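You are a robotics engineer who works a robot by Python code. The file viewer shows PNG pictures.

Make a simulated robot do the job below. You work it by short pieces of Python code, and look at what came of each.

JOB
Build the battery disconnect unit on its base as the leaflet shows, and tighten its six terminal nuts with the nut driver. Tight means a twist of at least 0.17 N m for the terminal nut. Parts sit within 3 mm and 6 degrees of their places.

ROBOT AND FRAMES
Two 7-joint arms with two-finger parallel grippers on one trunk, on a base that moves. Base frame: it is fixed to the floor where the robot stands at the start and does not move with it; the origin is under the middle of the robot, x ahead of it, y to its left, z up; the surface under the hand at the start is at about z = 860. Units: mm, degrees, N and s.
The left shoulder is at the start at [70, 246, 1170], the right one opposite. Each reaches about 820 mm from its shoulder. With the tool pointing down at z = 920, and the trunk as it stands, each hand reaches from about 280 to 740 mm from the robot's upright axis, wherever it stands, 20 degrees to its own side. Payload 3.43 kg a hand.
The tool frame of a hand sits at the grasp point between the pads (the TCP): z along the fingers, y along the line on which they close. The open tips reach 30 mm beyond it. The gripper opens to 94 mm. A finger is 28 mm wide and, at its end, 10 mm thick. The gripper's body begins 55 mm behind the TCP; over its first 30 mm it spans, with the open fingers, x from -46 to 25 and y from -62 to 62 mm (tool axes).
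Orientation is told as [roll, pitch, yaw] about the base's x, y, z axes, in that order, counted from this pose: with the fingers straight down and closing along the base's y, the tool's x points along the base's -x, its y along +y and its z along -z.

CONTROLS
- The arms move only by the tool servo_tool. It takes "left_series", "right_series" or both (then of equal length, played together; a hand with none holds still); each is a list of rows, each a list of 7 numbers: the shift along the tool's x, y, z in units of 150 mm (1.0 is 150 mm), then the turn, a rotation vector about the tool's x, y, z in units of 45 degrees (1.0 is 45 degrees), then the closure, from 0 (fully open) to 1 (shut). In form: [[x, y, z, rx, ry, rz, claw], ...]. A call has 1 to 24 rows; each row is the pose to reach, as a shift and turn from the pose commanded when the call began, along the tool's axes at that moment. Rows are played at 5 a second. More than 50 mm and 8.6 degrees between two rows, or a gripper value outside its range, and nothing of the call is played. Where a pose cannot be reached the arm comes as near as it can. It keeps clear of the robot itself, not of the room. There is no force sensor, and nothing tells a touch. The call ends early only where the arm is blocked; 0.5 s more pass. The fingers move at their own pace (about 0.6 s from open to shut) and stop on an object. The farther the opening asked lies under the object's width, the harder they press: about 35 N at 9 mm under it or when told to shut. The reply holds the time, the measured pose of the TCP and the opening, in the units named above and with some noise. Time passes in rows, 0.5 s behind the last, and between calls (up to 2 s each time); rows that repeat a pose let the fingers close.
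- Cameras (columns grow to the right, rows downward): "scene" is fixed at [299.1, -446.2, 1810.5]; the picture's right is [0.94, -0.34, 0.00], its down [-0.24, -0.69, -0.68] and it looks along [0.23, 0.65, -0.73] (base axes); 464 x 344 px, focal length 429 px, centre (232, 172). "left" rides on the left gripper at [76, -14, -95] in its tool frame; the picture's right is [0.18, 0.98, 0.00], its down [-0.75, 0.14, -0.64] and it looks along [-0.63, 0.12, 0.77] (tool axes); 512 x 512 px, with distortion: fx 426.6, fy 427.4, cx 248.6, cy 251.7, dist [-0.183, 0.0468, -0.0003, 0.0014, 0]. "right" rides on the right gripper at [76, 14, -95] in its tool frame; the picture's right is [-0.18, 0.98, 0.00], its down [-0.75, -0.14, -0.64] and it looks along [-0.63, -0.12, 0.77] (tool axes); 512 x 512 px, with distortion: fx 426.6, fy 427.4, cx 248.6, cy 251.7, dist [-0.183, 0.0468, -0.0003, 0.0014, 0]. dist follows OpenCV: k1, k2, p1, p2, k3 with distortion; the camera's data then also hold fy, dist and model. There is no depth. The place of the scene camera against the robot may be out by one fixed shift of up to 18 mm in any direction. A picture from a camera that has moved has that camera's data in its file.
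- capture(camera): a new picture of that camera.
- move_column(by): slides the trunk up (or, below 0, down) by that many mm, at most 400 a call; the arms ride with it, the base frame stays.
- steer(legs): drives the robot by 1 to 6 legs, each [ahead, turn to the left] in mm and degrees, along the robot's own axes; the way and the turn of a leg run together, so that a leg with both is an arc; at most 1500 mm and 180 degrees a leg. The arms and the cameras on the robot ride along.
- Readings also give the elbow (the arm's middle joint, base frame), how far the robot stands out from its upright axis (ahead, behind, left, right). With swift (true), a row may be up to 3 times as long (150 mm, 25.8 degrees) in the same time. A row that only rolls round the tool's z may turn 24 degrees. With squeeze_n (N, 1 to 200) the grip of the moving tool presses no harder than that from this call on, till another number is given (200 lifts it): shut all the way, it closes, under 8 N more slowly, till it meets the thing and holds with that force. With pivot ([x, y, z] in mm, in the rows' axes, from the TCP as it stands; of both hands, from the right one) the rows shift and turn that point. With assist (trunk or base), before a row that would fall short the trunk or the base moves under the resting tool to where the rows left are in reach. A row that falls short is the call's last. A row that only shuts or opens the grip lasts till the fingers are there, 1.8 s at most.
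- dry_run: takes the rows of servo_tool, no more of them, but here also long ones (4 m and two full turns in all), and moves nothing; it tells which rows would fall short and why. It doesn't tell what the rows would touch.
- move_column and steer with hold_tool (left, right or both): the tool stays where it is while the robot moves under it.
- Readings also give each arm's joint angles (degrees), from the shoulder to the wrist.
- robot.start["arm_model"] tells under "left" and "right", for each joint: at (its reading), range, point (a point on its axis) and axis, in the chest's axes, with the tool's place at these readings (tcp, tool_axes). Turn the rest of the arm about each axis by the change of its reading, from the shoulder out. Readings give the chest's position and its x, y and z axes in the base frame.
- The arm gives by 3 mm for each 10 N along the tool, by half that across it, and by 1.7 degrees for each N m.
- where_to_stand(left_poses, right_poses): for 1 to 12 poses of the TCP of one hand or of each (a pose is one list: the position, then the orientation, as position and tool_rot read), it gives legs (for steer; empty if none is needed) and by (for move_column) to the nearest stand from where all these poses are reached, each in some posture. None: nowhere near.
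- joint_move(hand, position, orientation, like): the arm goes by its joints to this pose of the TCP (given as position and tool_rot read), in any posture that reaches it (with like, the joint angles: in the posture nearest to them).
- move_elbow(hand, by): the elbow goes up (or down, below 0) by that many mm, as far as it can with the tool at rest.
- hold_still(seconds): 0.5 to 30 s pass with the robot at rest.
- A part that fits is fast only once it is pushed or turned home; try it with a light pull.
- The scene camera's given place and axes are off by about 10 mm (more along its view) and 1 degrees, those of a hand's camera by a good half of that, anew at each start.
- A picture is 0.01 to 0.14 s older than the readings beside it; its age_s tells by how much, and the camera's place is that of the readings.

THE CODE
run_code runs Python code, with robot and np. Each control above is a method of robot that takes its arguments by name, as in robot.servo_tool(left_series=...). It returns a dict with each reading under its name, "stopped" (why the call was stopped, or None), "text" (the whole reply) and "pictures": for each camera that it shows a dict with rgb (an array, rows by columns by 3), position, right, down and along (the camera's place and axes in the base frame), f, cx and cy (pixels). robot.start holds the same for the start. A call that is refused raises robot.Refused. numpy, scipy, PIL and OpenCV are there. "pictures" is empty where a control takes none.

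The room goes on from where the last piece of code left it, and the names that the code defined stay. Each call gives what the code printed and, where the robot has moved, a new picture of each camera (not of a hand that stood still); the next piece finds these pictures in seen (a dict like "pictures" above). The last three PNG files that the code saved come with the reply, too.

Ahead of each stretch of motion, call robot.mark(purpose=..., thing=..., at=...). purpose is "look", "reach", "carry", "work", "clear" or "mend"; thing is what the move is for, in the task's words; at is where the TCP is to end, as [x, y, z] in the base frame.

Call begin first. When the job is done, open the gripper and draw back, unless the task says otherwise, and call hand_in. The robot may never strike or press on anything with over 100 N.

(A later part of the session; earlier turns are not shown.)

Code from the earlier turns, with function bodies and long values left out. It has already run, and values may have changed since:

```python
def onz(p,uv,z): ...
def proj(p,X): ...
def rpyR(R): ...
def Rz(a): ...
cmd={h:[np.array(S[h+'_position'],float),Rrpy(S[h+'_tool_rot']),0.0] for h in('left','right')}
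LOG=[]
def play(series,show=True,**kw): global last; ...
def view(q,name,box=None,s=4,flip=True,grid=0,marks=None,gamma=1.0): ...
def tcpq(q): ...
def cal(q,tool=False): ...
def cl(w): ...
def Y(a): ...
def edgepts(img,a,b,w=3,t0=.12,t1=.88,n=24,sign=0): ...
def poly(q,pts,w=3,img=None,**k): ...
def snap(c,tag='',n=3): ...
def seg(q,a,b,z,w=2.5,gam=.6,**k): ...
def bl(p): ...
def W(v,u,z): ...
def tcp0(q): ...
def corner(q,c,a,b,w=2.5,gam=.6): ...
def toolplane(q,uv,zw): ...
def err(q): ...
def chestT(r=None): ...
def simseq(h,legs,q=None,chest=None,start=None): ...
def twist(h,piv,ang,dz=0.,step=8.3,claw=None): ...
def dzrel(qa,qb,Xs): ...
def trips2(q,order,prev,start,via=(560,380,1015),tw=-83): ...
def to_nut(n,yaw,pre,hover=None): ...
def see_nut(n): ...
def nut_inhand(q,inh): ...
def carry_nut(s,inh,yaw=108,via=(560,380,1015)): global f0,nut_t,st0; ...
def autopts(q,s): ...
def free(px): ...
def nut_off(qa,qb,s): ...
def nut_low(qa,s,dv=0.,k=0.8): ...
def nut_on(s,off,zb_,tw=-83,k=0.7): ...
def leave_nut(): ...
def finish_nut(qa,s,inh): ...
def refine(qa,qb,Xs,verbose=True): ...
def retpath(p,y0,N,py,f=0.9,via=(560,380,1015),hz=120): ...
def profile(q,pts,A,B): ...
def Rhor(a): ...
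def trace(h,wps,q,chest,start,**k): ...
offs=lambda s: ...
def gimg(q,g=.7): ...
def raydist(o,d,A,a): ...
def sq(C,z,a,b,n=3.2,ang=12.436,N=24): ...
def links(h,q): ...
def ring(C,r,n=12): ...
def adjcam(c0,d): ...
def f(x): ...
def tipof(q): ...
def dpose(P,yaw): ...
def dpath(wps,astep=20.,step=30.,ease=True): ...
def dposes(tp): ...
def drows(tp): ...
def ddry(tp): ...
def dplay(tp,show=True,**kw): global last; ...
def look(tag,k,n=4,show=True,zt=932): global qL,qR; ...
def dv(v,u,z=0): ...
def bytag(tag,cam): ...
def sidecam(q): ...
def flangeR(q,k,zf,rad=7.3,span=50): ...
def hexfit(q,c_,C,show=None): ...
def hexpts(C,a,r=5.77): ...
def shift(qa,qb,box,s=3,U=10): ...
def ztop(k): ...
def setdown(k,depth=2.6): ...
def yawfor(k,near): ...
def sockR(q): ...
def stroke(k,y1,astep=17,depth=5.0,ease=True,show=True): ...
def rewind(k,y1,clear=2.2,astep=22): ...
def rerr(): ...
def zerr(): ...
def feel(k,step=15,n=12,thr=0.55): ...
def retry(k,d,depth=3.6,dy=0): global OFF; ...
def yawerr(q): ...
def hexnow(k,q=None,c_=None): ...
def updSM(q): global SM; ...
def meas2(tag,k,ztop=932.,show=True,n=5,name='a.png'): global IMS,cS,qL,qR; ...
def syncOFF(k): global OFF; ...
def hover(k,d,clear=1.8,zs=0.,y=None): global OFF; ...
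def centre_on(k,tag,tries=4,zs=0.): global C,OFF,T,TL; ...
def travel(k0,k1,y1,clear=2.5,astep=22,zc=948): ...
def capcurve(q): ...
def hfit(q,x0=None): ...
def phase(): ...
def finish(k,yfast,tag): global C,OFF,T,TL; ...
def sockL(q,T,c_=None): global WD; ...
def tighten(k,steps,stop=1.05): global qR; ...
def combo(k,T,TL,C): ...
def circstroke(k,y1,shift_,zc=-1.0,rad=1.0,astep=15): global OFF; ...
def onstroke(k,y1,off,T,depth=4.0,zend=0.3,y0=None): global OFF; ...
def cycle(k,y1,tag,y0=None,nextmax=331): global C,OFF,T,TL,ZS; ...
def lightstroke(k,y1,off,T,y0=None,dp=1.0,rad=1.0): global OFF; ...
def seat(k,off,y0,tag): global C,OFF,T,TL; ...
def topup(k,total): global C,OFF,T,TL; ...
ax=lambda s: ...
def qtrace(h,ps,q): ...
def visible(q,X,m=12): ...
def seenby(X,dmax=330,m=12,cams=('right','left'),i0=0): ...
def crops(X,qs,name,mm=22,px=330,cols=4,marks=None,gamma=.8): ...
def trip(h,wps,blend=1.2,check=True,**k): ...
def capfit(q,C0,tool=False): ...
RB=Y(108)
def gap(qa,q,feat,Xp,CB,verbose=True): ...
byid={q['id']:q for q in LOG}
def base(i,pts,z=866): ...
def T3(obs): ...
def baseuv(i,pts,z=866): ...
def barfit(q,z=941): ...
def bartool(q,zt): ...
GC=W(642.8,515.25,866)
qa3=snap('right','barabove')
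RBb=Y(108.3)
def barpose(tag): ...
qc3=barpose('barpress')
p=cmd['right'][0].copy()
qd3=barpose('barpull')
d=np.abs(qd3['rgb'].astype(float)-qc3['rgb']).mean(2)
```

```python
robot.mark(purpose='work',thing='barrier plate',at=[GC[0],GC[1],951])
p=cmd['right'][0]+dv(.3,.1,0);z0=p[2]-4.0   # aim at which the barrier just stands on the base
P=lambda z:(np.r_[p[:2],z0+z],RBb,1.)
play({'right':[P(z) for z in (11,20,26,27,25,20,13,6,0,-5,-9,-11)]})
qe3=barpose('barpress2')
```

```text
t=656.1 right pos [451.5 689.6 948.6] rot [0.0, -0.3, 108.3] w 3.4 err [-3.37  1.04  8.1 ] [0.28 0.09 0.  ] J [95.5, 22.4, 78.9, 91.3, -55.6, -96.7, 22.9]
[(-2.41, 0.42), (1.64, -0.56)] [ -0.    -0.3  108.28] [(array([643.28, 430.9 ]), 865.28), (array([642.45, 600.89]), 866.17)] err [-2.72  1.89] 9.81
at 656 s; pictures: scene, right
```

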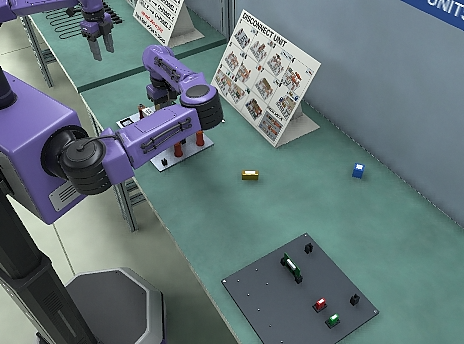

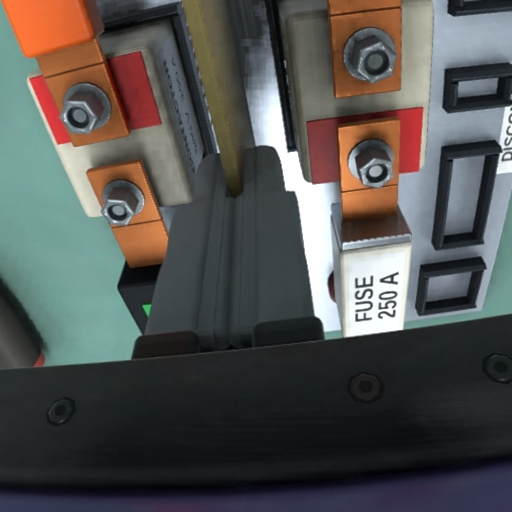

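```python
play({'right':[P(-5),P(0)]})
play({'right':[P(z) for z in (0,1.5,3,4.5)]},squeeze_n=3)
qf3=barpose('barpull2')
view(qe3,'a.png',(170,0,290,220),s=4,flip=False,gamma=.7,grid=20);view(qf3,'b.png',(170,0,290,220),s=4,flip=False,gamma=.7,grid=20)
```

```text
t=657.1 right pos [453.  689.3 950.7] rot [0.4, -0.5, 108.2] w 3.4 err [-1.87  0.74 -0.8 ] [ 0.35  0.54 -0.1 ] J [95.2, 23.0, 79.6, 92.0, -55.5, -97.2, 23.3]
t=658.4 right pos [451.8 688.8 955.6] rot [0.3, -0.4, 108.3] w 3.8 err [-3.07  0.24 -0.4 ] [0.29 0.41 0.  ] J [95.9, 23.0, 79.5, 92.1, -54.7, -97.7, 23.5]
[(-2.79, -0.13), (1.69, -0.35)] [  0.32  -0.33 108.29] [(array([642.92, 429.38]), 870.12), (array([642.06, 599.38]), 871.1)] err [-2.61  0.33] -0.8
at 658 s; pictures: scene, right, a.png, b.png
```

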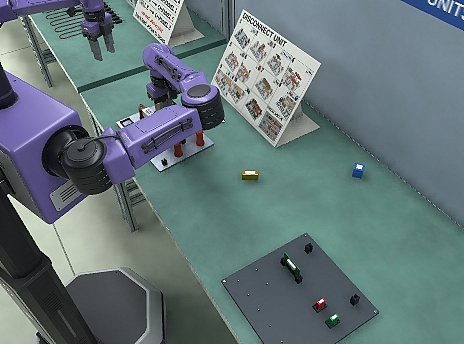

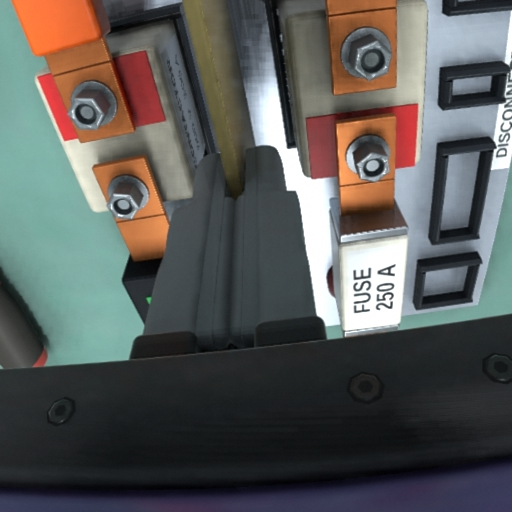

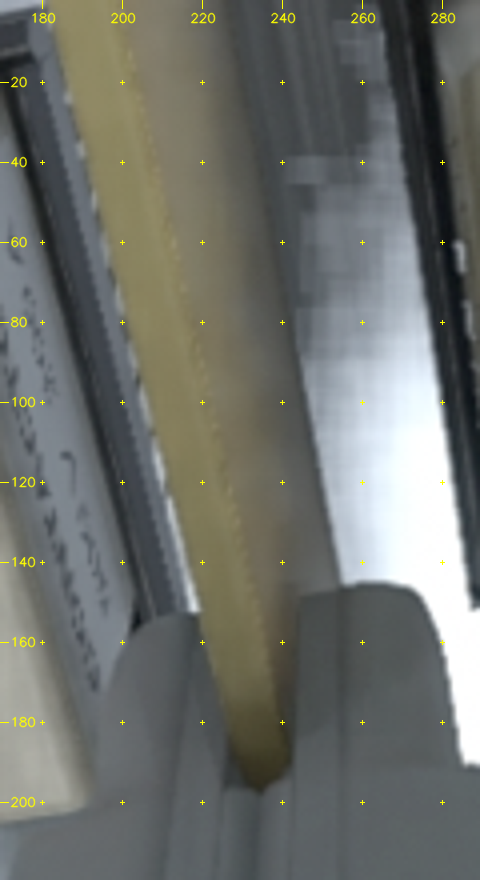

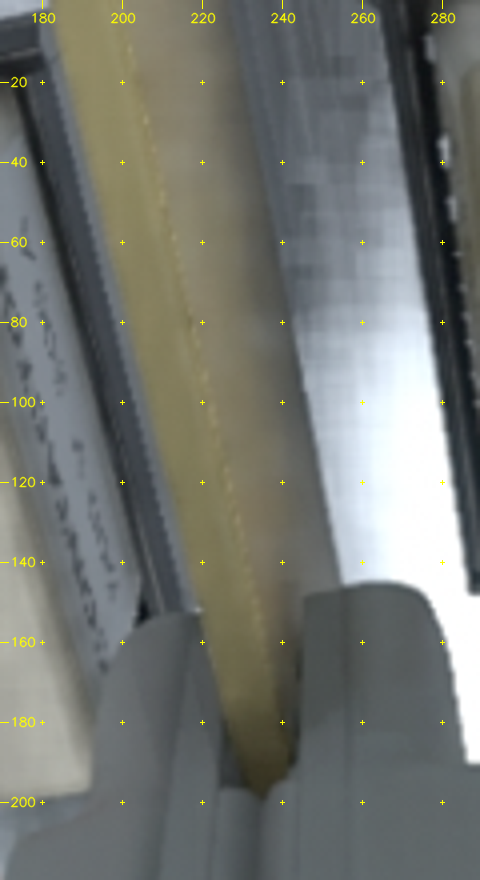

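```python
play({'right':[P(z) for z in (2,-.5,-1.5)]})
robot.mark(purpose='clear',thing='barrier plate',at=list(np.r_[p[:2],1000]))
play({'right':[(P(-1.5)[0],RBb,cl(14))]},squeeze_n=200)
qg3=barpose('barlet')
XR=np.array([632,393,875.])
L_=seenby(XR,450);print([(q['id'],q['tag'],q['cam'][0],round(d)) for q,d in L_])
crops(XR,[q for q,d in L_[:8]],'a.png',mm=40,gamma=.8)
```

```text
t=659.2 right pos [452.  688.8 950.7] rot [0.3, -0.2, 108.4] w 3.8 err [-2.87  0.24  0.7 ] [0.1  0.35 0.1 ] J [95.6, 22.6, 79.2, 91.7, -55.1, -97.3, 23.3]
t=659.8 right pos [453.  689.2 950.2] rot [0.2, 0.0, 108.4] w 13.8 err [-1.87  0.64  0.2 ] [-0.06  0.19  0.1 ] J [95.5, 22.4, 79.0, 91.5, -55.2, -97.3, 23.3]
[(-1.89, -0.07), (2.05, -0.31)] [  0.25   0.04 108.35] [(array([643.78, 429.65]), 864.81), (array([642.74, 599.65]), 864.69)] err [-1.96  1.15] -0.67
[(11, 'c1grip', 'r', 192), (44, 'prebar1', 'r', 229), (6, 'park0', 'l', 440)]
at 660 s; pictures: scene, right, a.png
```

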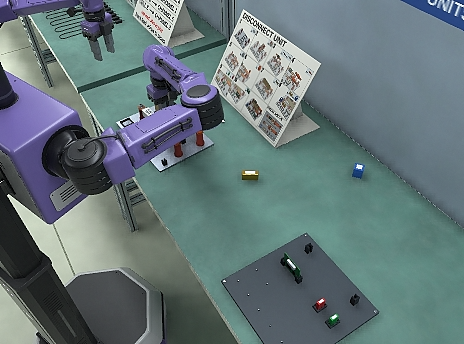

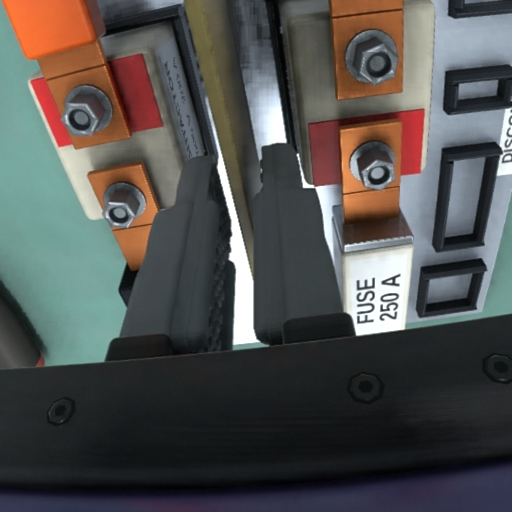

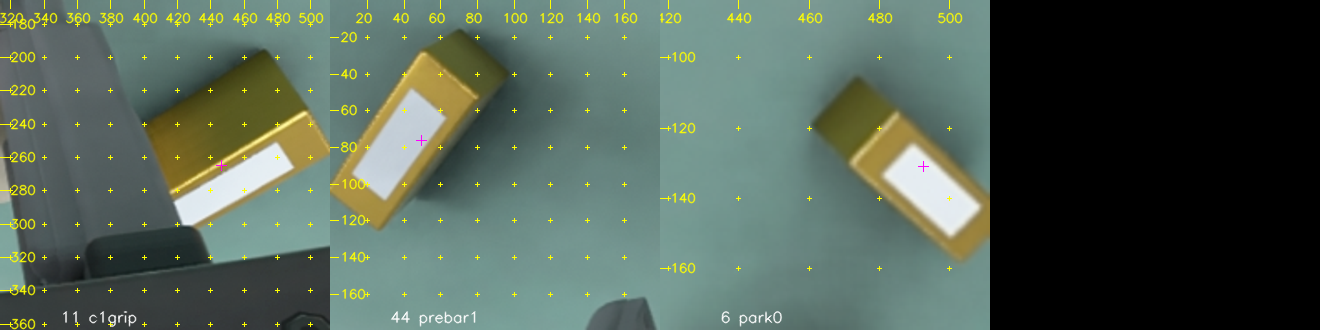

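```python
view(byid[44],'a.png',(0,0,130,140),s=7,flip=False,grid=10,gamma=.9)
view(byid[11],'b.png',(390,180,512,310),s=7,flip=False,grid=10,gamma=.9)
view(qa3,'c.png',(390,20,490,280),s=5,flip=False,grid=10,gamma=.5)
```

```text
at 660 s; pictures: a.png, b.png, c.png
```

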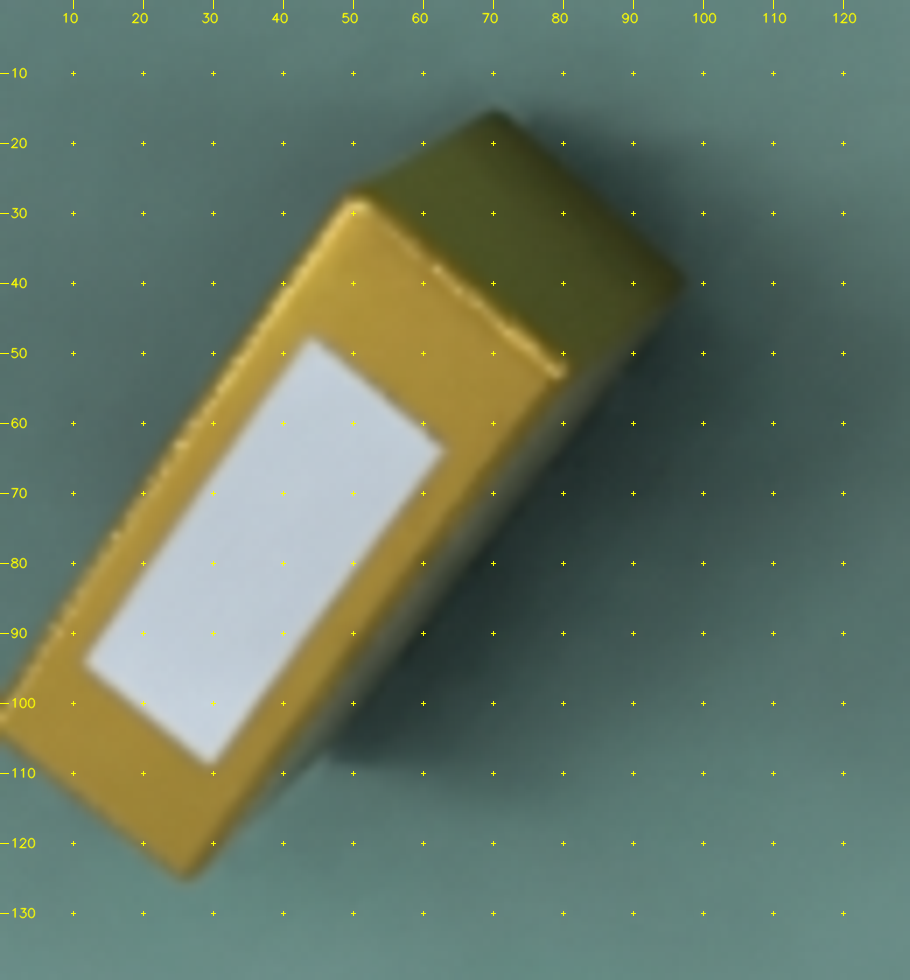

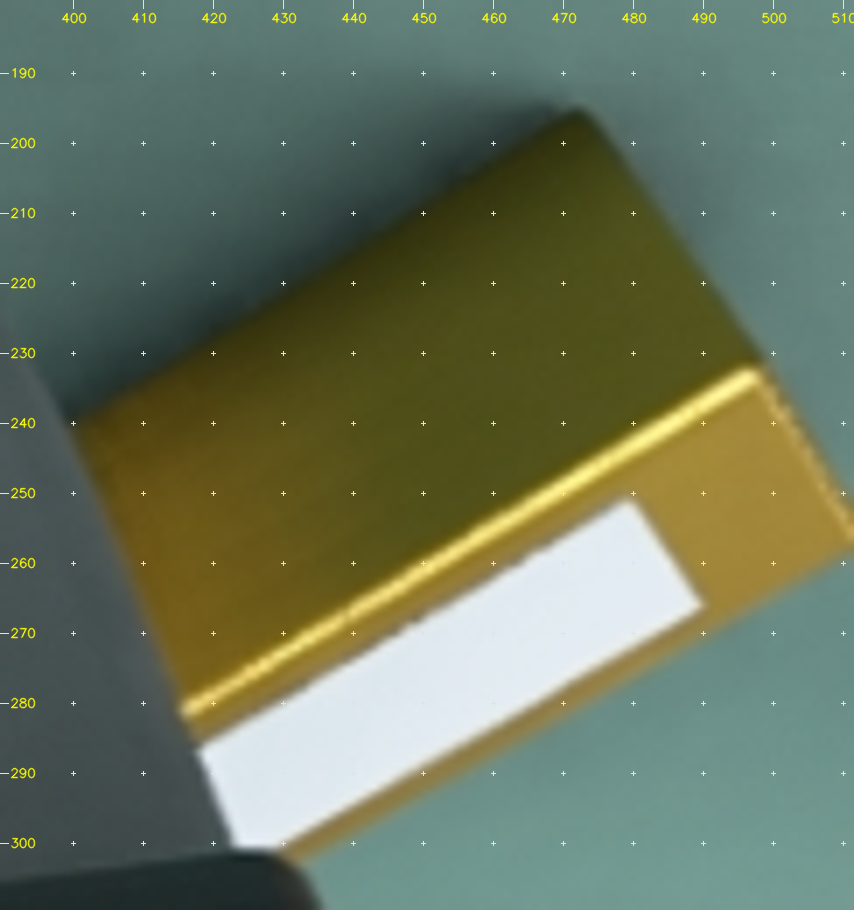

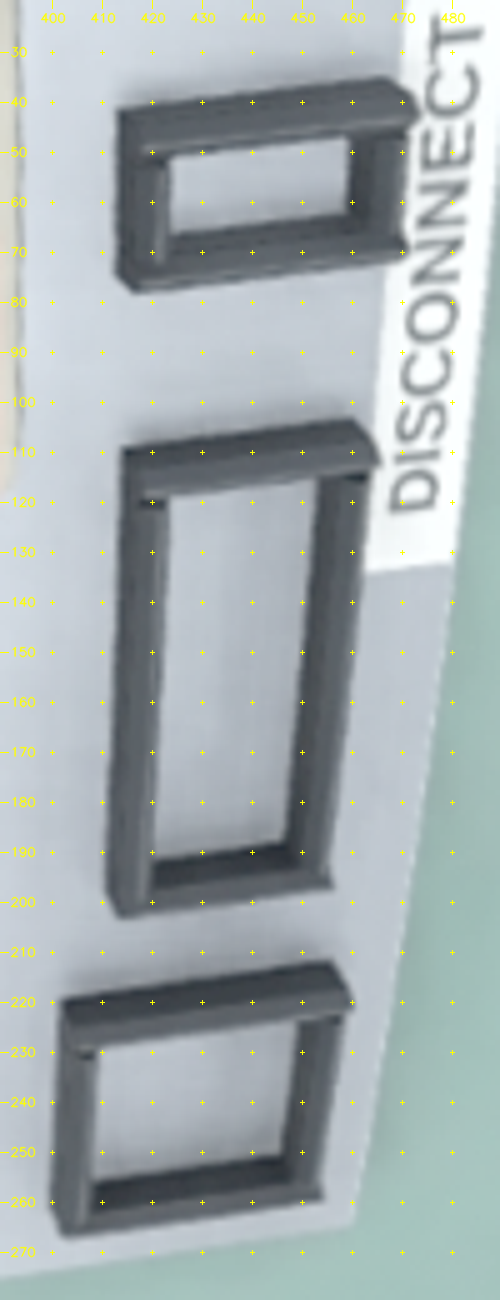

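```python
q44,q11=byid[44],byid[11]
LP=poly(q44,[(44,47.7),(63.2,64),(29.6,109),(11.5,94)],w=2.5)
print(LP)
for z in (880,882,884,886):
    X=onz(cal(q44),LP,z);Z=onz(cal(q11),np.array([(479.5,250.7),(490,266)]),z)
    print(z,X[:,:2].round(1).tolist(),Z[:,:2].round(1).tolist())
print('bottom',onz(cal(q44),np.array([(70.3,14.8),(98.3,39.5)]),860).round(1).tolist(),onz(cal(q11),np.array([(472.5,194.3),(400,239.5)]),860).round(1).tolist())
print('red holder');base(qa3,[(412.8,41.3),(467,34.8),(412.5,74),(459,62),(423.5,66)])
print('res frame');base(qa3,[(413.8,109),(460.5,103),(410.5,197),(446.5,188.2),(420.3,191.6)])
print('relay frame');base(qa3,[(401.5,219.3),(455.8,211.6),(399.3,261),(445.5,251),(408,255.7)])
```

```text
[[ 43.89  47.42]
 [ 63.01  63.74]
 [ 29.64 109.05]
 [ 11.42  94.28]]
880 [[617.3, 389.1], [621.4, 399.4], [650.1, 388.0], [645.9, 377.6]] [[617.5, 395.9], [621.6, 406.5]]
882 [[616.5, 389.8], [620.6, 400.0], [648.9, 388.7], [644.8, 378.4]] [[616.6, 393.8], [620.7, 404.3]]
884 [[615.7, 390.4], [619.7, 400.6], [647.8, 389.4], [643.7, 379.2]] [[615.8, 391.8], [619.7, 402.0]]
886 [[614.9, 391.1], [618.9, 401.1], [646.7, 390.0], [642.6, 380.0]] [[614.9, 389.7], [618.8, 399.8]]
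bottom [[604.9, 391.5, 860.0], [611.2, 407.8, 860.0]] [[604.8, 390.7, 860.0], [637.8, 377.1, 860.0]]
red holder
330 [(556.0, 504.8), (527.7, 504.8), (556.1, 521.8), (531.1, 518.5), (550.3, 518.3)]
res frame
330 [(555.0, 541.5), (528.5, 541.6), (555.0, 599.4), (532.1, 596.7), (548.9, 596.4)]
relay frame
330 [(560.2, 615.8), (523.9, 616.1), (560.2, 652.3), (527.3, 649.4), (554.2, 648.5)]
at 660 s; pictures: none, as the robot has not moved
```

```python
for z in (872,874,876,878): print(z,proj(cal(qa3),W(528.5,543.3,z)).round(1),proj(cal(qa3),W(523.9,617.7,z)).round(1),proj(cal(qa3),W(527.7,506.5,z)).round(1))
RS=np.array([631.25,390.2,885]);FR_=W(541.8,570.8,866)
p=cmd['right'][0].copy()
for yw,yp in ((158.25,108),(68.25,18)):
    print(yw)
    simseq('right',[('pick',[(p+[0,0,45],RBb,cl(14),25),(np.array([560,500,1000.]),Y((108+yw)/2),cl(36)),(RS+[0,0,60],Y(yw),cl(36)),(RS+[0,0,18],Y(yw),cl(30))]),
      ('place',[(RS+[0,0,70],Y(yw),1.),(W(560,350,1000),Y((yw+yp)/2),1.),(FR_+[0,0,110],Y(yp),1.),(FR_+[0,0,43],Y(yp),1.)])])
```

```text
872 [464.7 110.1] [459.  219.1] [471.8  41.1]
874 [466.2 111.6] [460.2 220.9] [473.6  42.1]
876 [467.8 113.1] [461.3 222.8] [475.3  43.2]
878 [469.3 114.6] [462.5 224.7] [477.1  44.2]
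158.25
   pick 13 J [ 83.  74.  86. 103. -65. -96. -66.] elbow [ 457.  110. 1153.] min z 1153 margin 35 (J4) perr 0
   place 15 J [ 92.  12.  78.  97. -62. -93.  39.] elbow [ 474.  411. 1170.] min z 1157 margin 14 (J4) perr 0
68.25
   pick 13 J [ 96.  73.  71. 103. -64. -92.  22.] elbow [ 459.  112. 1170.] min z 1170 margin 35 (J4) perr 0
   place 15 J [101.   9.  69.  97. -58. -83. 125.] elbow [ 465.  420. 1210.] min z 1174 margin 14 (J4) perr 0
at 660 s; pictures: none, as the robot has not moved
```

```python
RT=Y(158.25)
hov=RS+[1.5,-.5,56]
ps=trip('right',[(p+[0,0,48],RBb,cl(14),22),(np.array([560,520,1002.]),Y(135),cl(36)),(hov+[-8,14,30],RT,cl(38)),(hov,RT,cl(38),22)],blend=.9)
robot.mark(purpose='reach',thing='resistor',at=[RS[0],RS[1],903])
play({'right':ps})
qh=snap('right','reshover')
def rect(C,yaw,a,b): return np.array([C+Rz(yaw)@[sx*a/2,sy*b/2,0] for sx,sy in((1,1),(1,-1),(-1,-1),(-1,1))])
def labelfit(q,C,yaw,a,b,tool=False,w=4):
    c_=cal(q,tool);P_=poly(q,proj(c_,rect(C,yaw,a,b)),w=w,img=q['rgb'].min(2).astype(float));X=onz(c_,P_,C[2])
    d=(X[0]-X[3])+(X[1]-X[2]);d2=(X[0]-X[1])+(X[3]-X[2])
    return X.mean(0),np.degrees(np.arctan2(d[1],d[0])),np.linalg.norm(d)/2,np.linalg.norm(d2)/2
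print(labelfit(qh,RS,158.25,30,10.8))
view(qh,'a.png',s=2,flip=False,marks=proj(cal(qh),rect(RS,158.25,30,10.8)),gamma=.8)
```

```text
13 J [  86.   75.   88.  104.  -60. -103.  -63.] elbow [ 455.  106. 1160.] min z 1160 margin 37 (J4) perr 0 | every row is in reach
t=662.9 right pos [629.7 390.1 940.2] rot [-0.1, -0.6, 158.3] w 37.9 err [-3.05  0.4  -0.8 ] [0.31 0.52 0.05] J [85.2, 75.0, 88.5, 104.1, -60.6, -101.6, -63.7]
(array([630.71, 390.21, 885.  ]), 158.29808722058758, 30.326968531694842, 10.99463512393081)
at 663 s; pictures: scene, right, a.png
```

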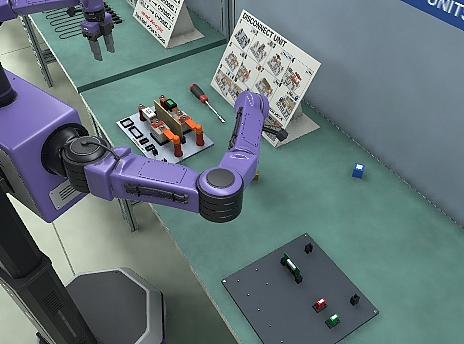

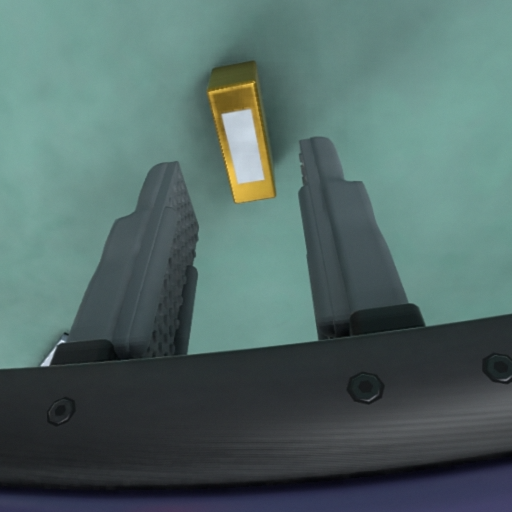

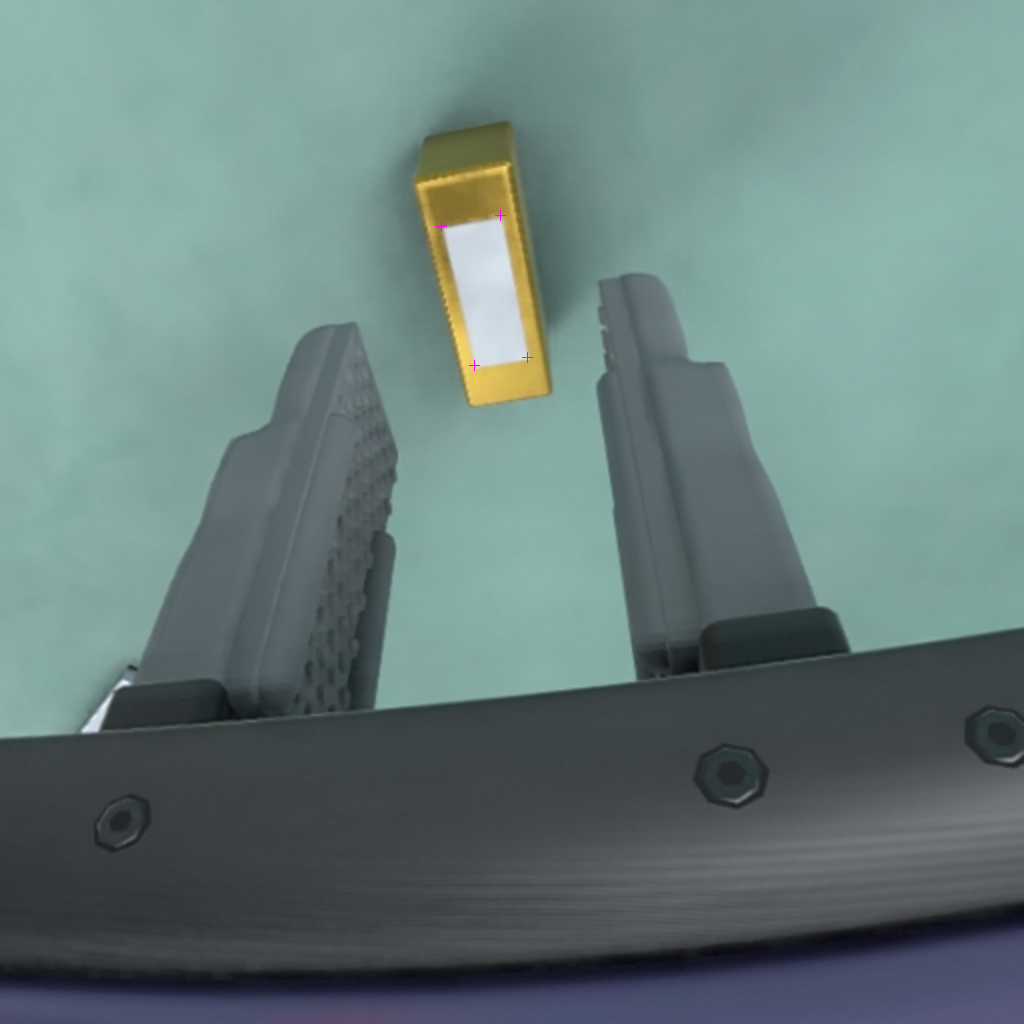

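```python
RS=np.array([630.8,390.2,885]);t,R=tcpq(qh)
tg=np.r_[RS[:2],902.3]-err(qh);tg[:2]-=(R[:,2]*20)[:2]
ps=trip('right',[(np.r_[tg[:2],922],RT,cl(34),16),(tg,RT,cl(28),11)],blend=.5)
play({'right':ps+[(tg,RT,cl(28)),(tg,RT,1.)]})
qg=snap('right','resgrip');t,R=tcpq(qg)
RTool=(RS-t)@R;print(RTool,t)
view(qg,'a.png',(150,60,350,280),s=4,flip=False,grid=20,marks=proj(cal(qg),rect(RS,158.25,30,10.8)),gamma=.8)
```

```text
4 J [ 81.  73.  87. 102. -66. -95. -67.] elbow [ 457.  112. 1156.] min z 1156 margin 41 (J4) perr 0 | every row is in reach
t=664.8 right pos [630.9 390.7 901.9] rot [0.0, -0.6, 158.3] w 17.1 err [-3.68  1.03 -1.15] [0.22 0.56 0.05] J [79.9, 73.7, 88.9, 102.2, -65.5, -96.0, -66.5]
[ 0.34 -0.25 17.  ] [630.55 390.04 902.  ]
at 665 s; pictures: scene, right, a.png
```

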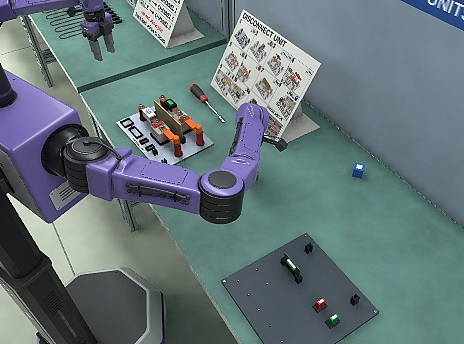

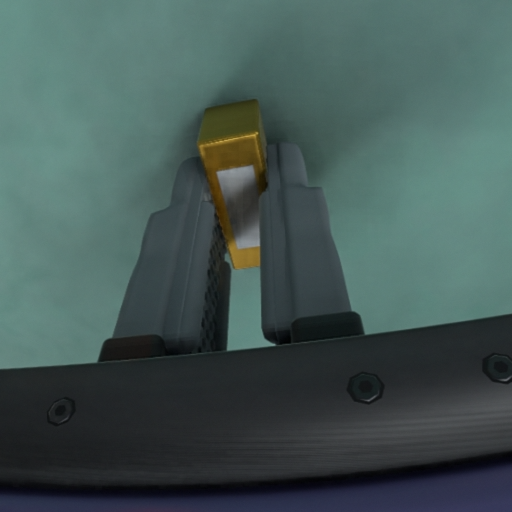

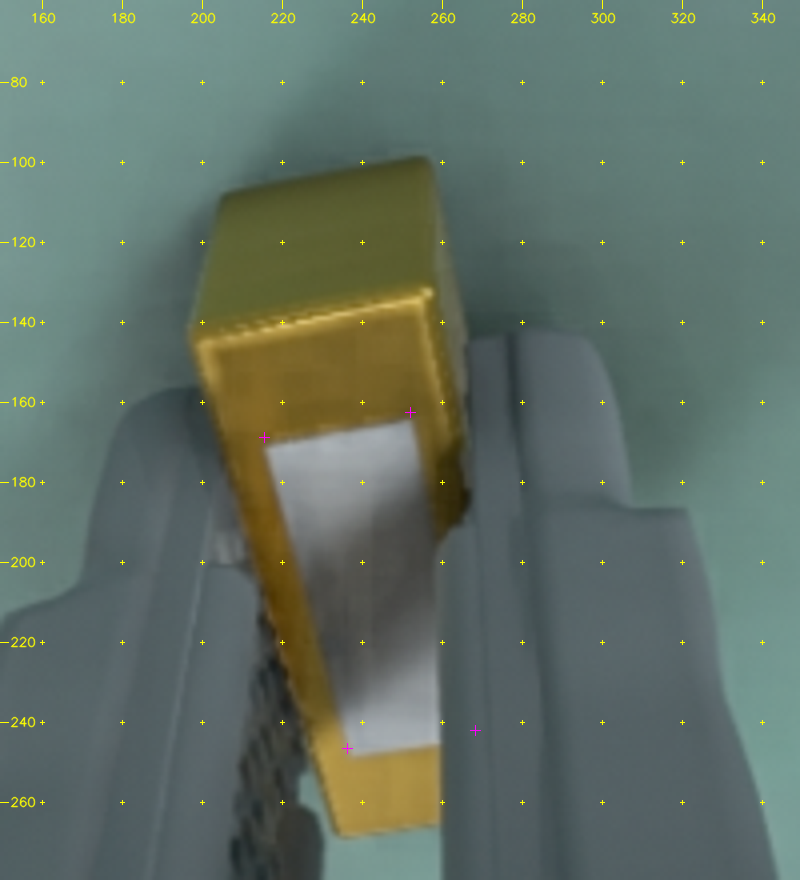

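```python
E=np.array([toolplane(qg,px,860) for px in edgepts(255*(qg['rgb']/255.)**.7,(205,108),(257,98.3))]);print(E.mean(0),np.polyfit(E[:,1],E[:,0],1))
RBot=np.array([E[:,0].mean()-25,-.1,E[:,2].mean()-.2]);print(RBot)
p=cmd['right'][0].copy()
hov=np.r_[FR_[:2]+[2.4,-.3]-(RB@RBot)[:2],931]
robot.mark(purpose='carry',thing='resistor',at=[FR_[0],FR_[1],908])
ps=trip('right',[(p+[-3,4,40],RT,1.,25),(W(640,300,1006),Y(138),1.),(W(556,480,1006),Y(113),1.),(hov+dv(0,-6,45),RB,1.),(hov,RB,1.,20)],blend=.9)
for x in ps: print(np.round(bl(x[0]),1),x[0][2].round(),end='; ')
play({'right':ps})
qa4=snap('right','resabove');t,R=tcpq(qa4);X=t+R@RBot;print(bl(X),X[2],rpyR(R))
view(qa4,'a.png',s=2,flip=False,marks=proj(cal(qa4),rect(FR_,108,58.5,26.5)),gamma=.6)
```

```text
[25.2  -0.06 41.76] [ 0.  25.2]
[ 0.2  -0.1  41.56]
16 J [ 93.  12.  79.  97. -60. -96.  40.] elbow [ 474.  407. 1180.] min z 1155 margin 24 (J4) perr 0 | every row is in reach
[723.4 175.9] 915.0; [718.8 184. ] 938.0; [704.5 205.4] 956.0; [683.6 236. ] 973.0; [662.6 266.9] 989.0; [642.4 299.2] 1001.0; [624.  334.3] 1006.0; [606.8 371.2] 1006.0; [589.6 408.1] 1006.0; [572.3 445. ] 1006.0; [558.5 482.2] 1002.0; [550.2 519.9] 992.0; [545.8 551.3] 977.0; [543.9 565.8] 960.0; [543.9 568.7] 941.0; [543.9 570. ] 931.0; t=668.5 right pos [338.  711.7 931.7] rot [0.0, -0.2, 108.2] w 17.1 err [-3.14  1.55  0.7 ] [0.19 0.06 0.2 ] J [92.9, 11.8, 78.9, 97.6, -60.0, -94.6, 39.5]
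[541.89 572.49] 890.1180488659516 [  0.06  -0.15 108.15]
at 669 s; pictures: scene, right, a.png
```

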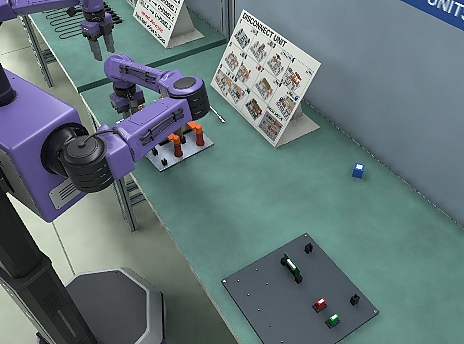

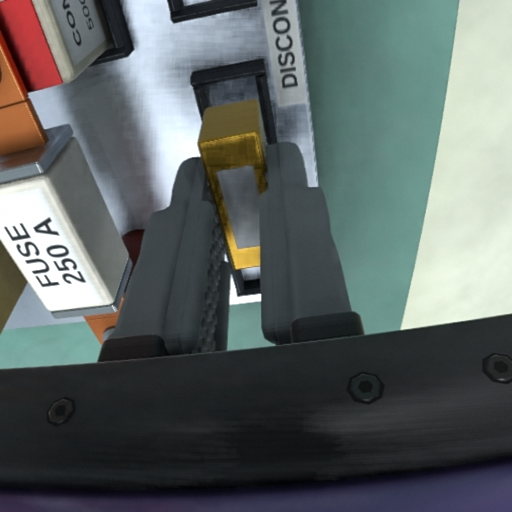

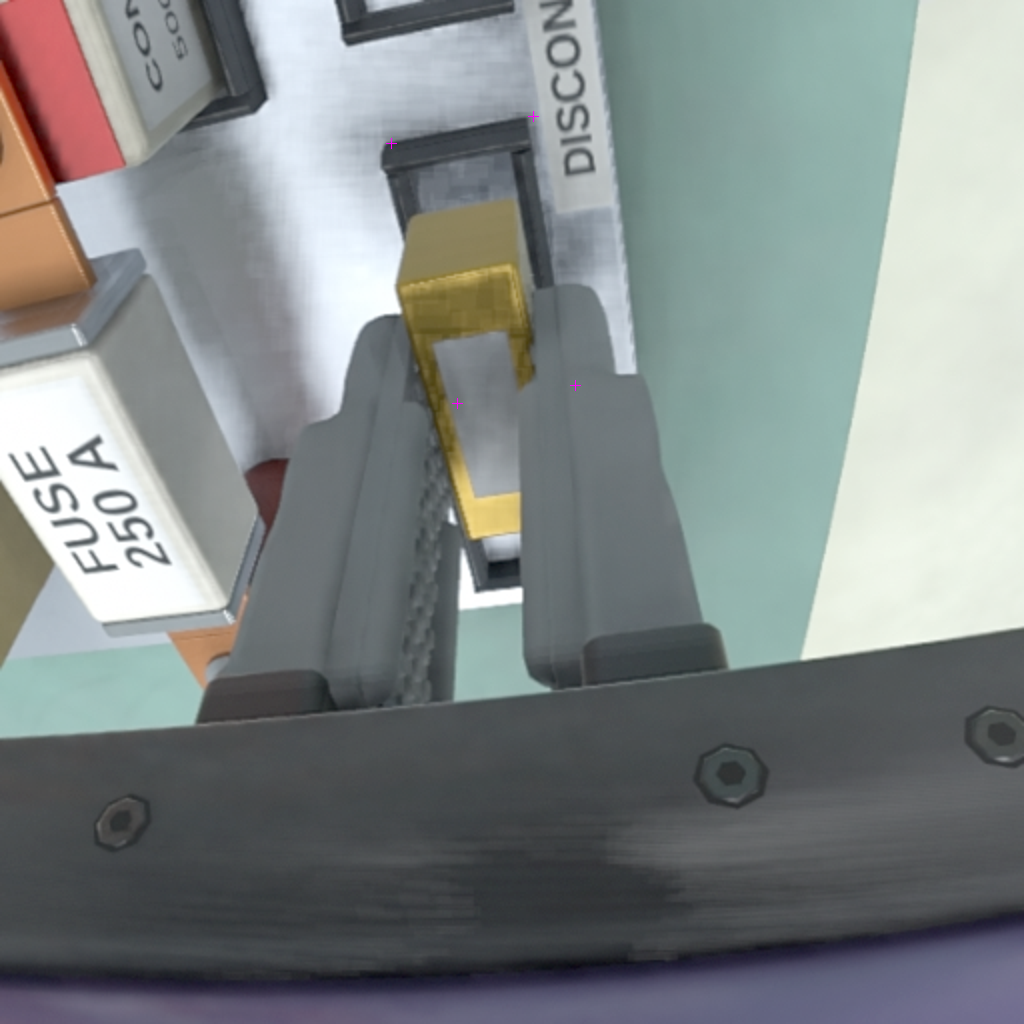

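```python
view(qa4,'a.png',(180,45,290,150),s=9,flip=False,grid=10,gamma=.5,marks=proj(cal(qa4),rect(FR_,108,58.5,26.5)))
a=corner(qa4,(193,72),(263,59.5),(190.8,82),w=2);print(a)
c,ang_=seg(qa4,(193,72),(263,59.5),866,w=2);print(bl(np.r_[c,0]),ang_)
```

```text
[191.59  71.34]
[542.81 541.39] 17.864410075361974
at 669 s; pictures: a.png
```

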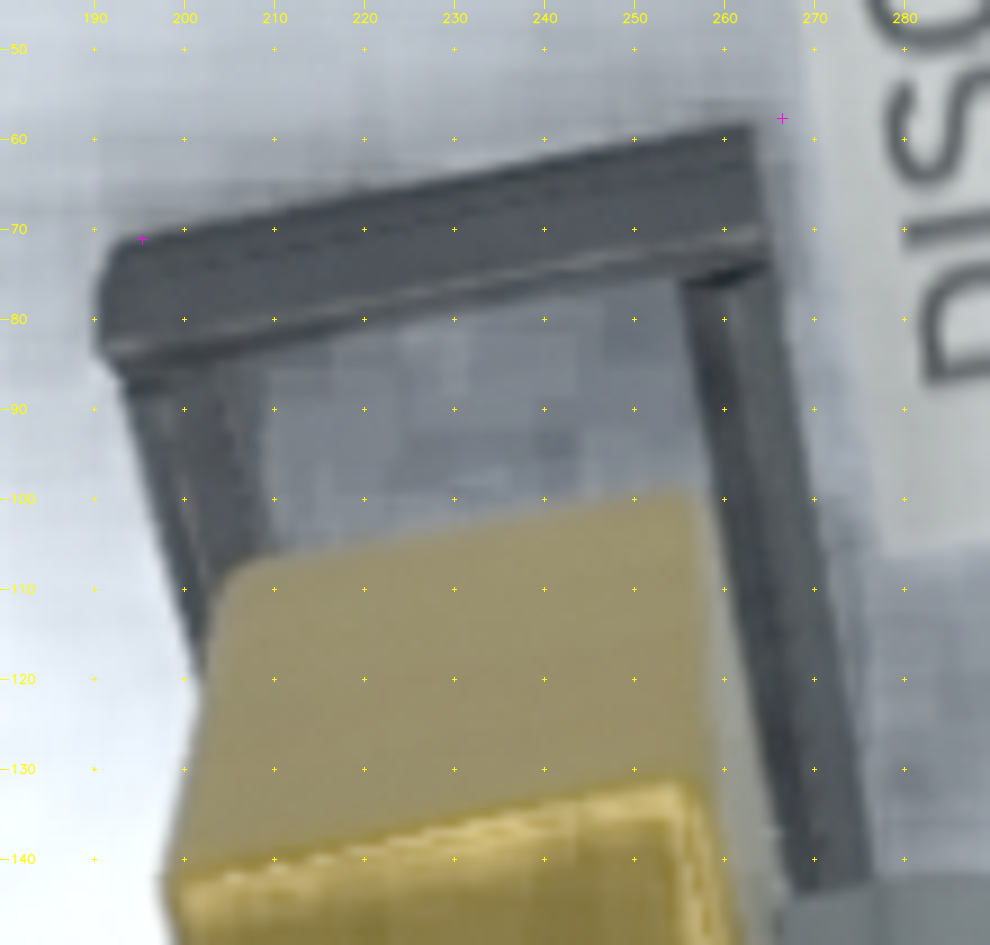

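```python
base(qa4,[(192,71.3),(263.2,58.3)])
Xt=W(543.0,570.65,866);t,R=tcpq(qa4);e=Xt-(t+R@RBot)
ca=cal(qa4);feat4=[onz(ca,px,866) for px in [(192,71.3),(263.2,58.3),(278,105),(303,103),(290,60),(288,35),(290,82),(133,50)]]
p=cmd['right'][0]+np.r_[.9*e[:2],0]
play({'right':[(p+[0,0,-z],RB,1.) for z in (3,9,13.5)]})
qb4=snap('right','reslow');e=gap(qa4,qb4,feat4,Xt,RBot)
view(qb4,'a.png',(170,50,310,190),s=6,flip=False,gamma=.5)
```

```text
339 [(556.3, 541.4), (529.7, 541.6)]
t=669.7 right pos [339.  709.5 919. ] rot [0.0, -0.2, 108.2] w 17.1 err [-3.6   0.62  1.5 ] [0.19 0.06 0.2 ] J [91.9, 12.0, 77.8, 97.6, -61.8, -93.1, 38.9]
  tracked 8 of 8 shift [0.12 0.14] 0.2 res [1.2 1.  6.5 1.7 0.3 0.3 0.3 0.3]
target minus part [0.58 0.72] height of part above target 11.6 err [-2.51  1.71] 1.67
at 670 s; pictures: scene, right, a.png
```

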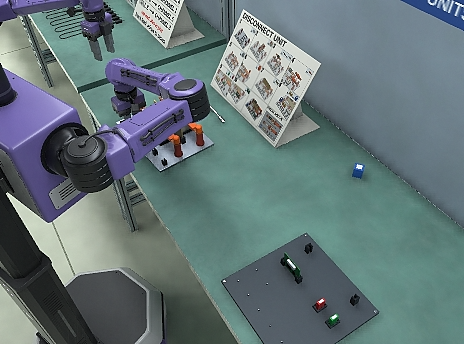

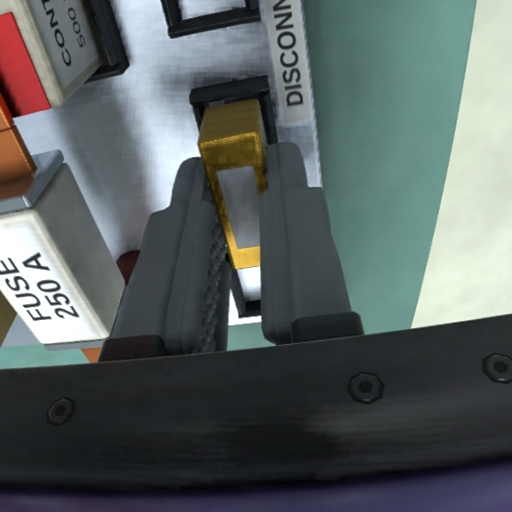

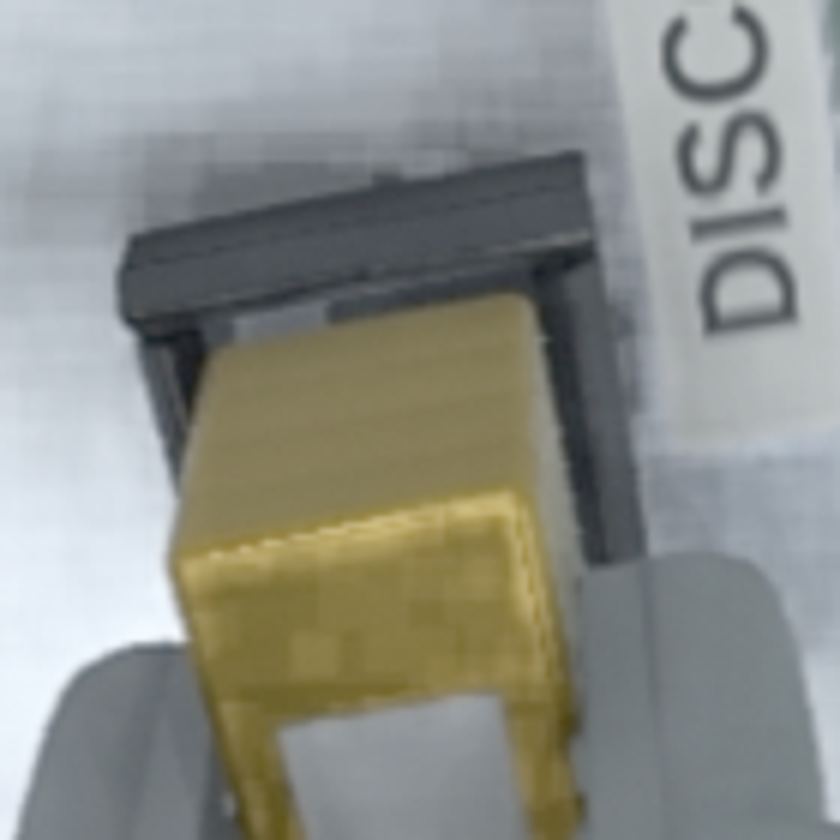

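```python
robot.mark(purpose='work',thing='resistor',at=[Xt[0],Xt[1],908])
p=cmd['right'][0]+np.r_[.75*e[:2],0];z0=p[2]+e[2]
P=lambda z,R_=RB,c=1.:(np.r_[p[:2],z0+z],R_,c)
play({'right':[P(z) for z in (10,7,3,-1,-5,-7.5)]})
qc4=snap('right','respress');e=gap(qa4,qc4,feat4,Xt,RBot)
view(qc4,'a.png',(170,50,310,190),s=6,flip=False,gamma=.5)
```

```text
t=671.2 right pos [340.  711.4 908.7] rot [-0.1, -0.6, 108.2] w 17.1 err [-2.84  1.87 10.3 ] [0.6  0.09 0.2 ] J [91.0, 11.7, 76.9, 96.9, -63.6, -91.4, 38.1]
  tracked 8 of 8 shift [-0.09 -0.03] -0.03 res [0.5 0.7 0.8 0.5 0.3 0.2 0.2 0.7]
target minus part [0.08 0.3 ] height of part above target 1.78 err [-2.61  1.27] 10.94
at 671 s; pictures: scene, right, a.png
```

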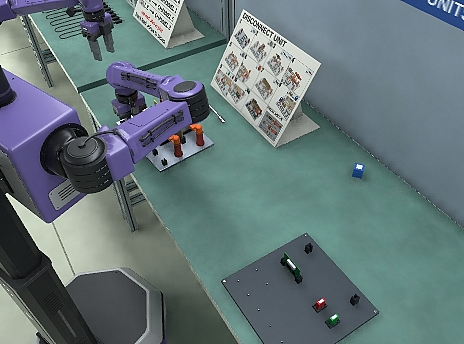

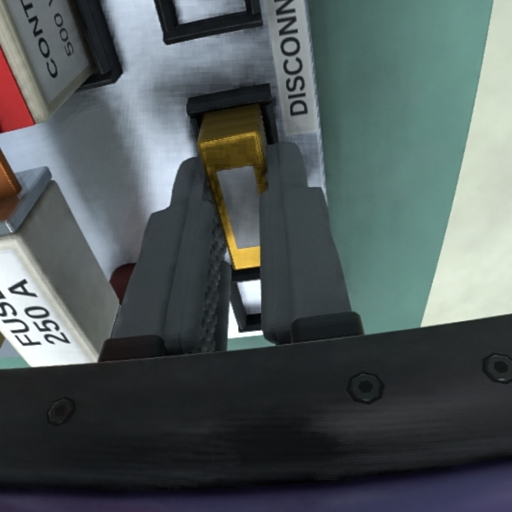

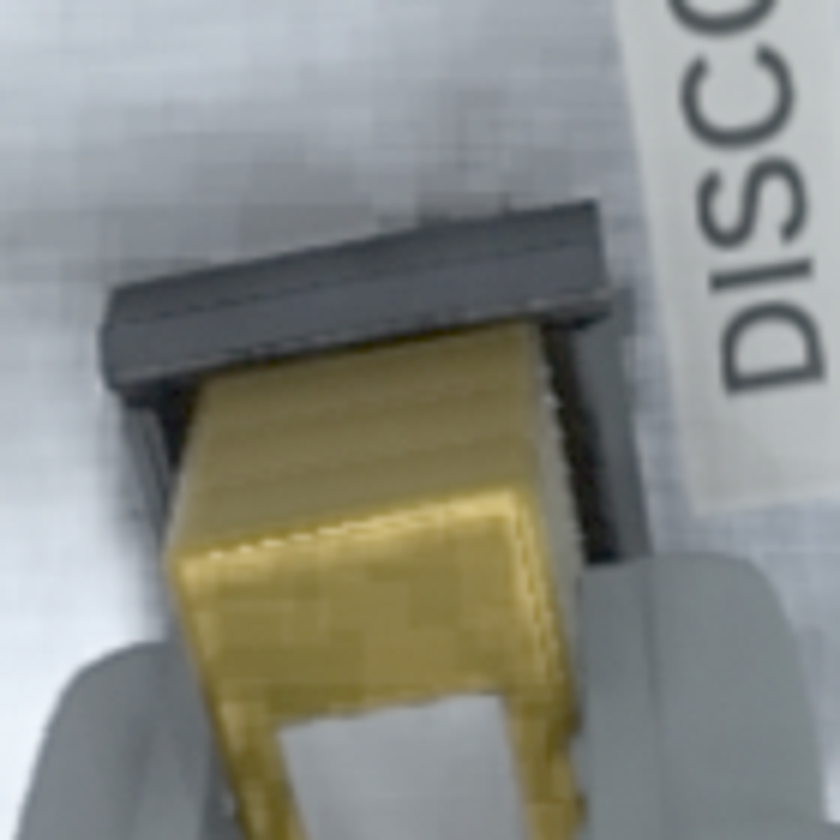

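```python
z0=z0+1.8
play({'right':[P(-4),P(0)]})
play({'right':[P(z) for z in (0,1.5,3,4.5)]},squeeze_n=4)
qd4=snap('right','respull');e=gap(qa4,qd4,feat4,Xt,RBot)
view(qd4,'a.png',(170,50,310,190),s=6,flip=False,gamma=.5)
```

```text
t=671.9 right pos [340.1 711.5 908.8] rot [0.1, -0.5, 108.3] w 17.1 err [-2.74  1.97  1.1 ] [0.44 0.25 0.3 ] J [91.0, 12.0, 77.5, 97.4, -63.2, -92.1, 38.5]
t=672.8 right pos [340.4 711.7 908.9] rot [0.4, -0.2, 108.2] w 17.5 err [-2.44  2.17 -3.3 ] [0.07 0.44 0.2 ] J [91.2, 11.9, 77.4, 97.1, -62.4, -92.3, 38.1]
  tracked 8 of 8 shift [ 0.1  -1.16] -0.08 res [0.3 0.8 1.8 0.7 0.5 0.1 0.1 0.6]
target minus part [0.09 0.38] height of part above target 1.66 err [-2.16  1.47] -2.97
at 673 s; pictures: scene, a.png
```

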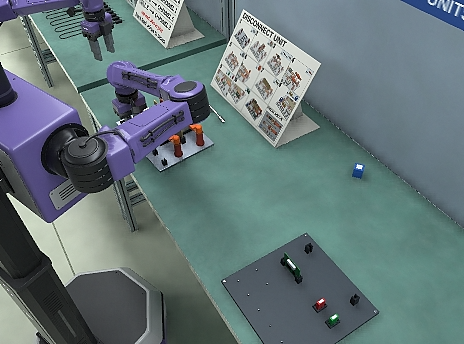

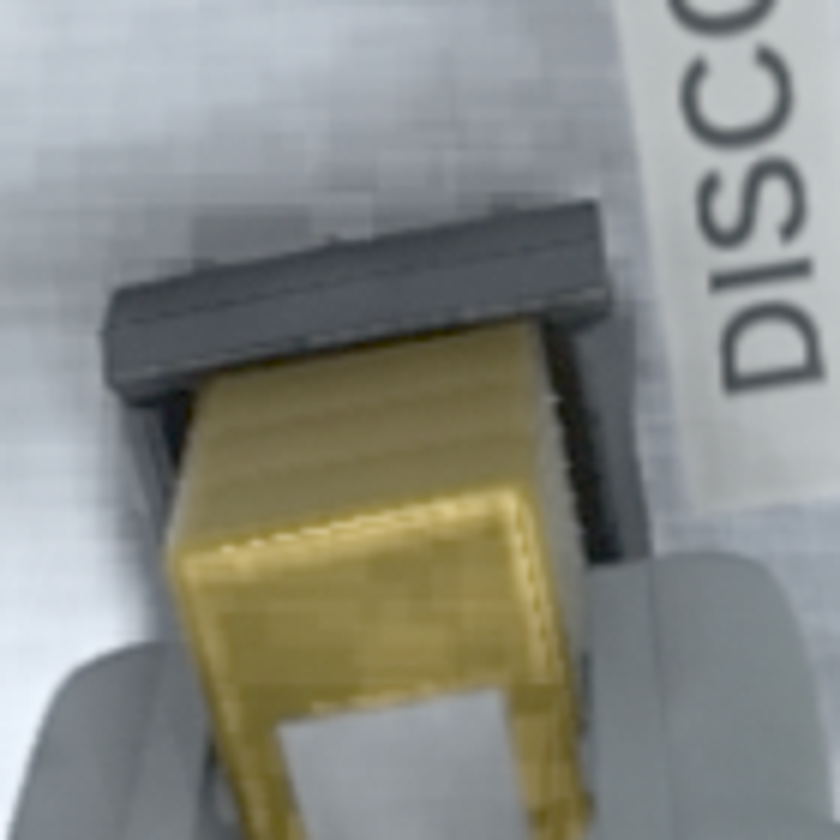

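```python
robot.mark(purpose='clear',thing='resistor',at=list(np.r_[p[:2],960]))
play({'right':[P(.3,c=cl(28))]},squeeze_n=200)
qe4=snap('right','reslet')
print(byid[32]['chest'] if 'chest' in byid[32] else None, [(q['id'],q['tag'],q['chest'].round()) for q in LOG if 'chest' in q and ('stand' in q['tag'] or 'back' in q['tag'])], chestT())
XR=np.array([948,292,880.])
L_=seenby(XR,600);print([(q['id'],q['tag'],q['cam'][0],round(d)) for q,d in L_])
if L_: crops(XR,[q for q,d in L_[:8]],'a.png',mm=40,gamma=.8,px=400,cols=3)
qs=snap('scene','relay');view(qs,'b.png',(340,155,376,187),s=22,flip=False,grid=5,gamma=.8)
```

```text
t=673.6 right pos [339.4 710.5 908. ] rot [0.5, -0.1, 108.1] w 27.6 err [-3.44  0.97  0.  ] [-0.06  0.51  0.1 ] J [91.1, 11.8, 77.2, 97.0, -62.6, -92.1, 38.1]
[ 156.   529.8 1168.6] [(33, 'standB', array([ 156.,  530., 1169.])), (87, 'standC', array([ 114.,  502., 1169.])), (298, 'back', array([ 112.,  500., 1168.])), (299, 'back', array([ 112.,  500., 1168.])), (300, 'back2', array([ 112.,  500., 1168.])), (301, 'back2', array([ 112.,  500., 1168.])), (302, 'back3', array([ 112.,  500., 1168.])), (303, 'back3', array([ 112.,  500., 1168.])), (304, 'back4', array([ 112.,  500., 1168.])), (308, 'standA2', array([  22.,  440., 1170.]))] (array([  21.1,  440.7, 1171.9]), 33.89505196790616)
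[]
at 674 s; pictures: scene, right, b.png
```

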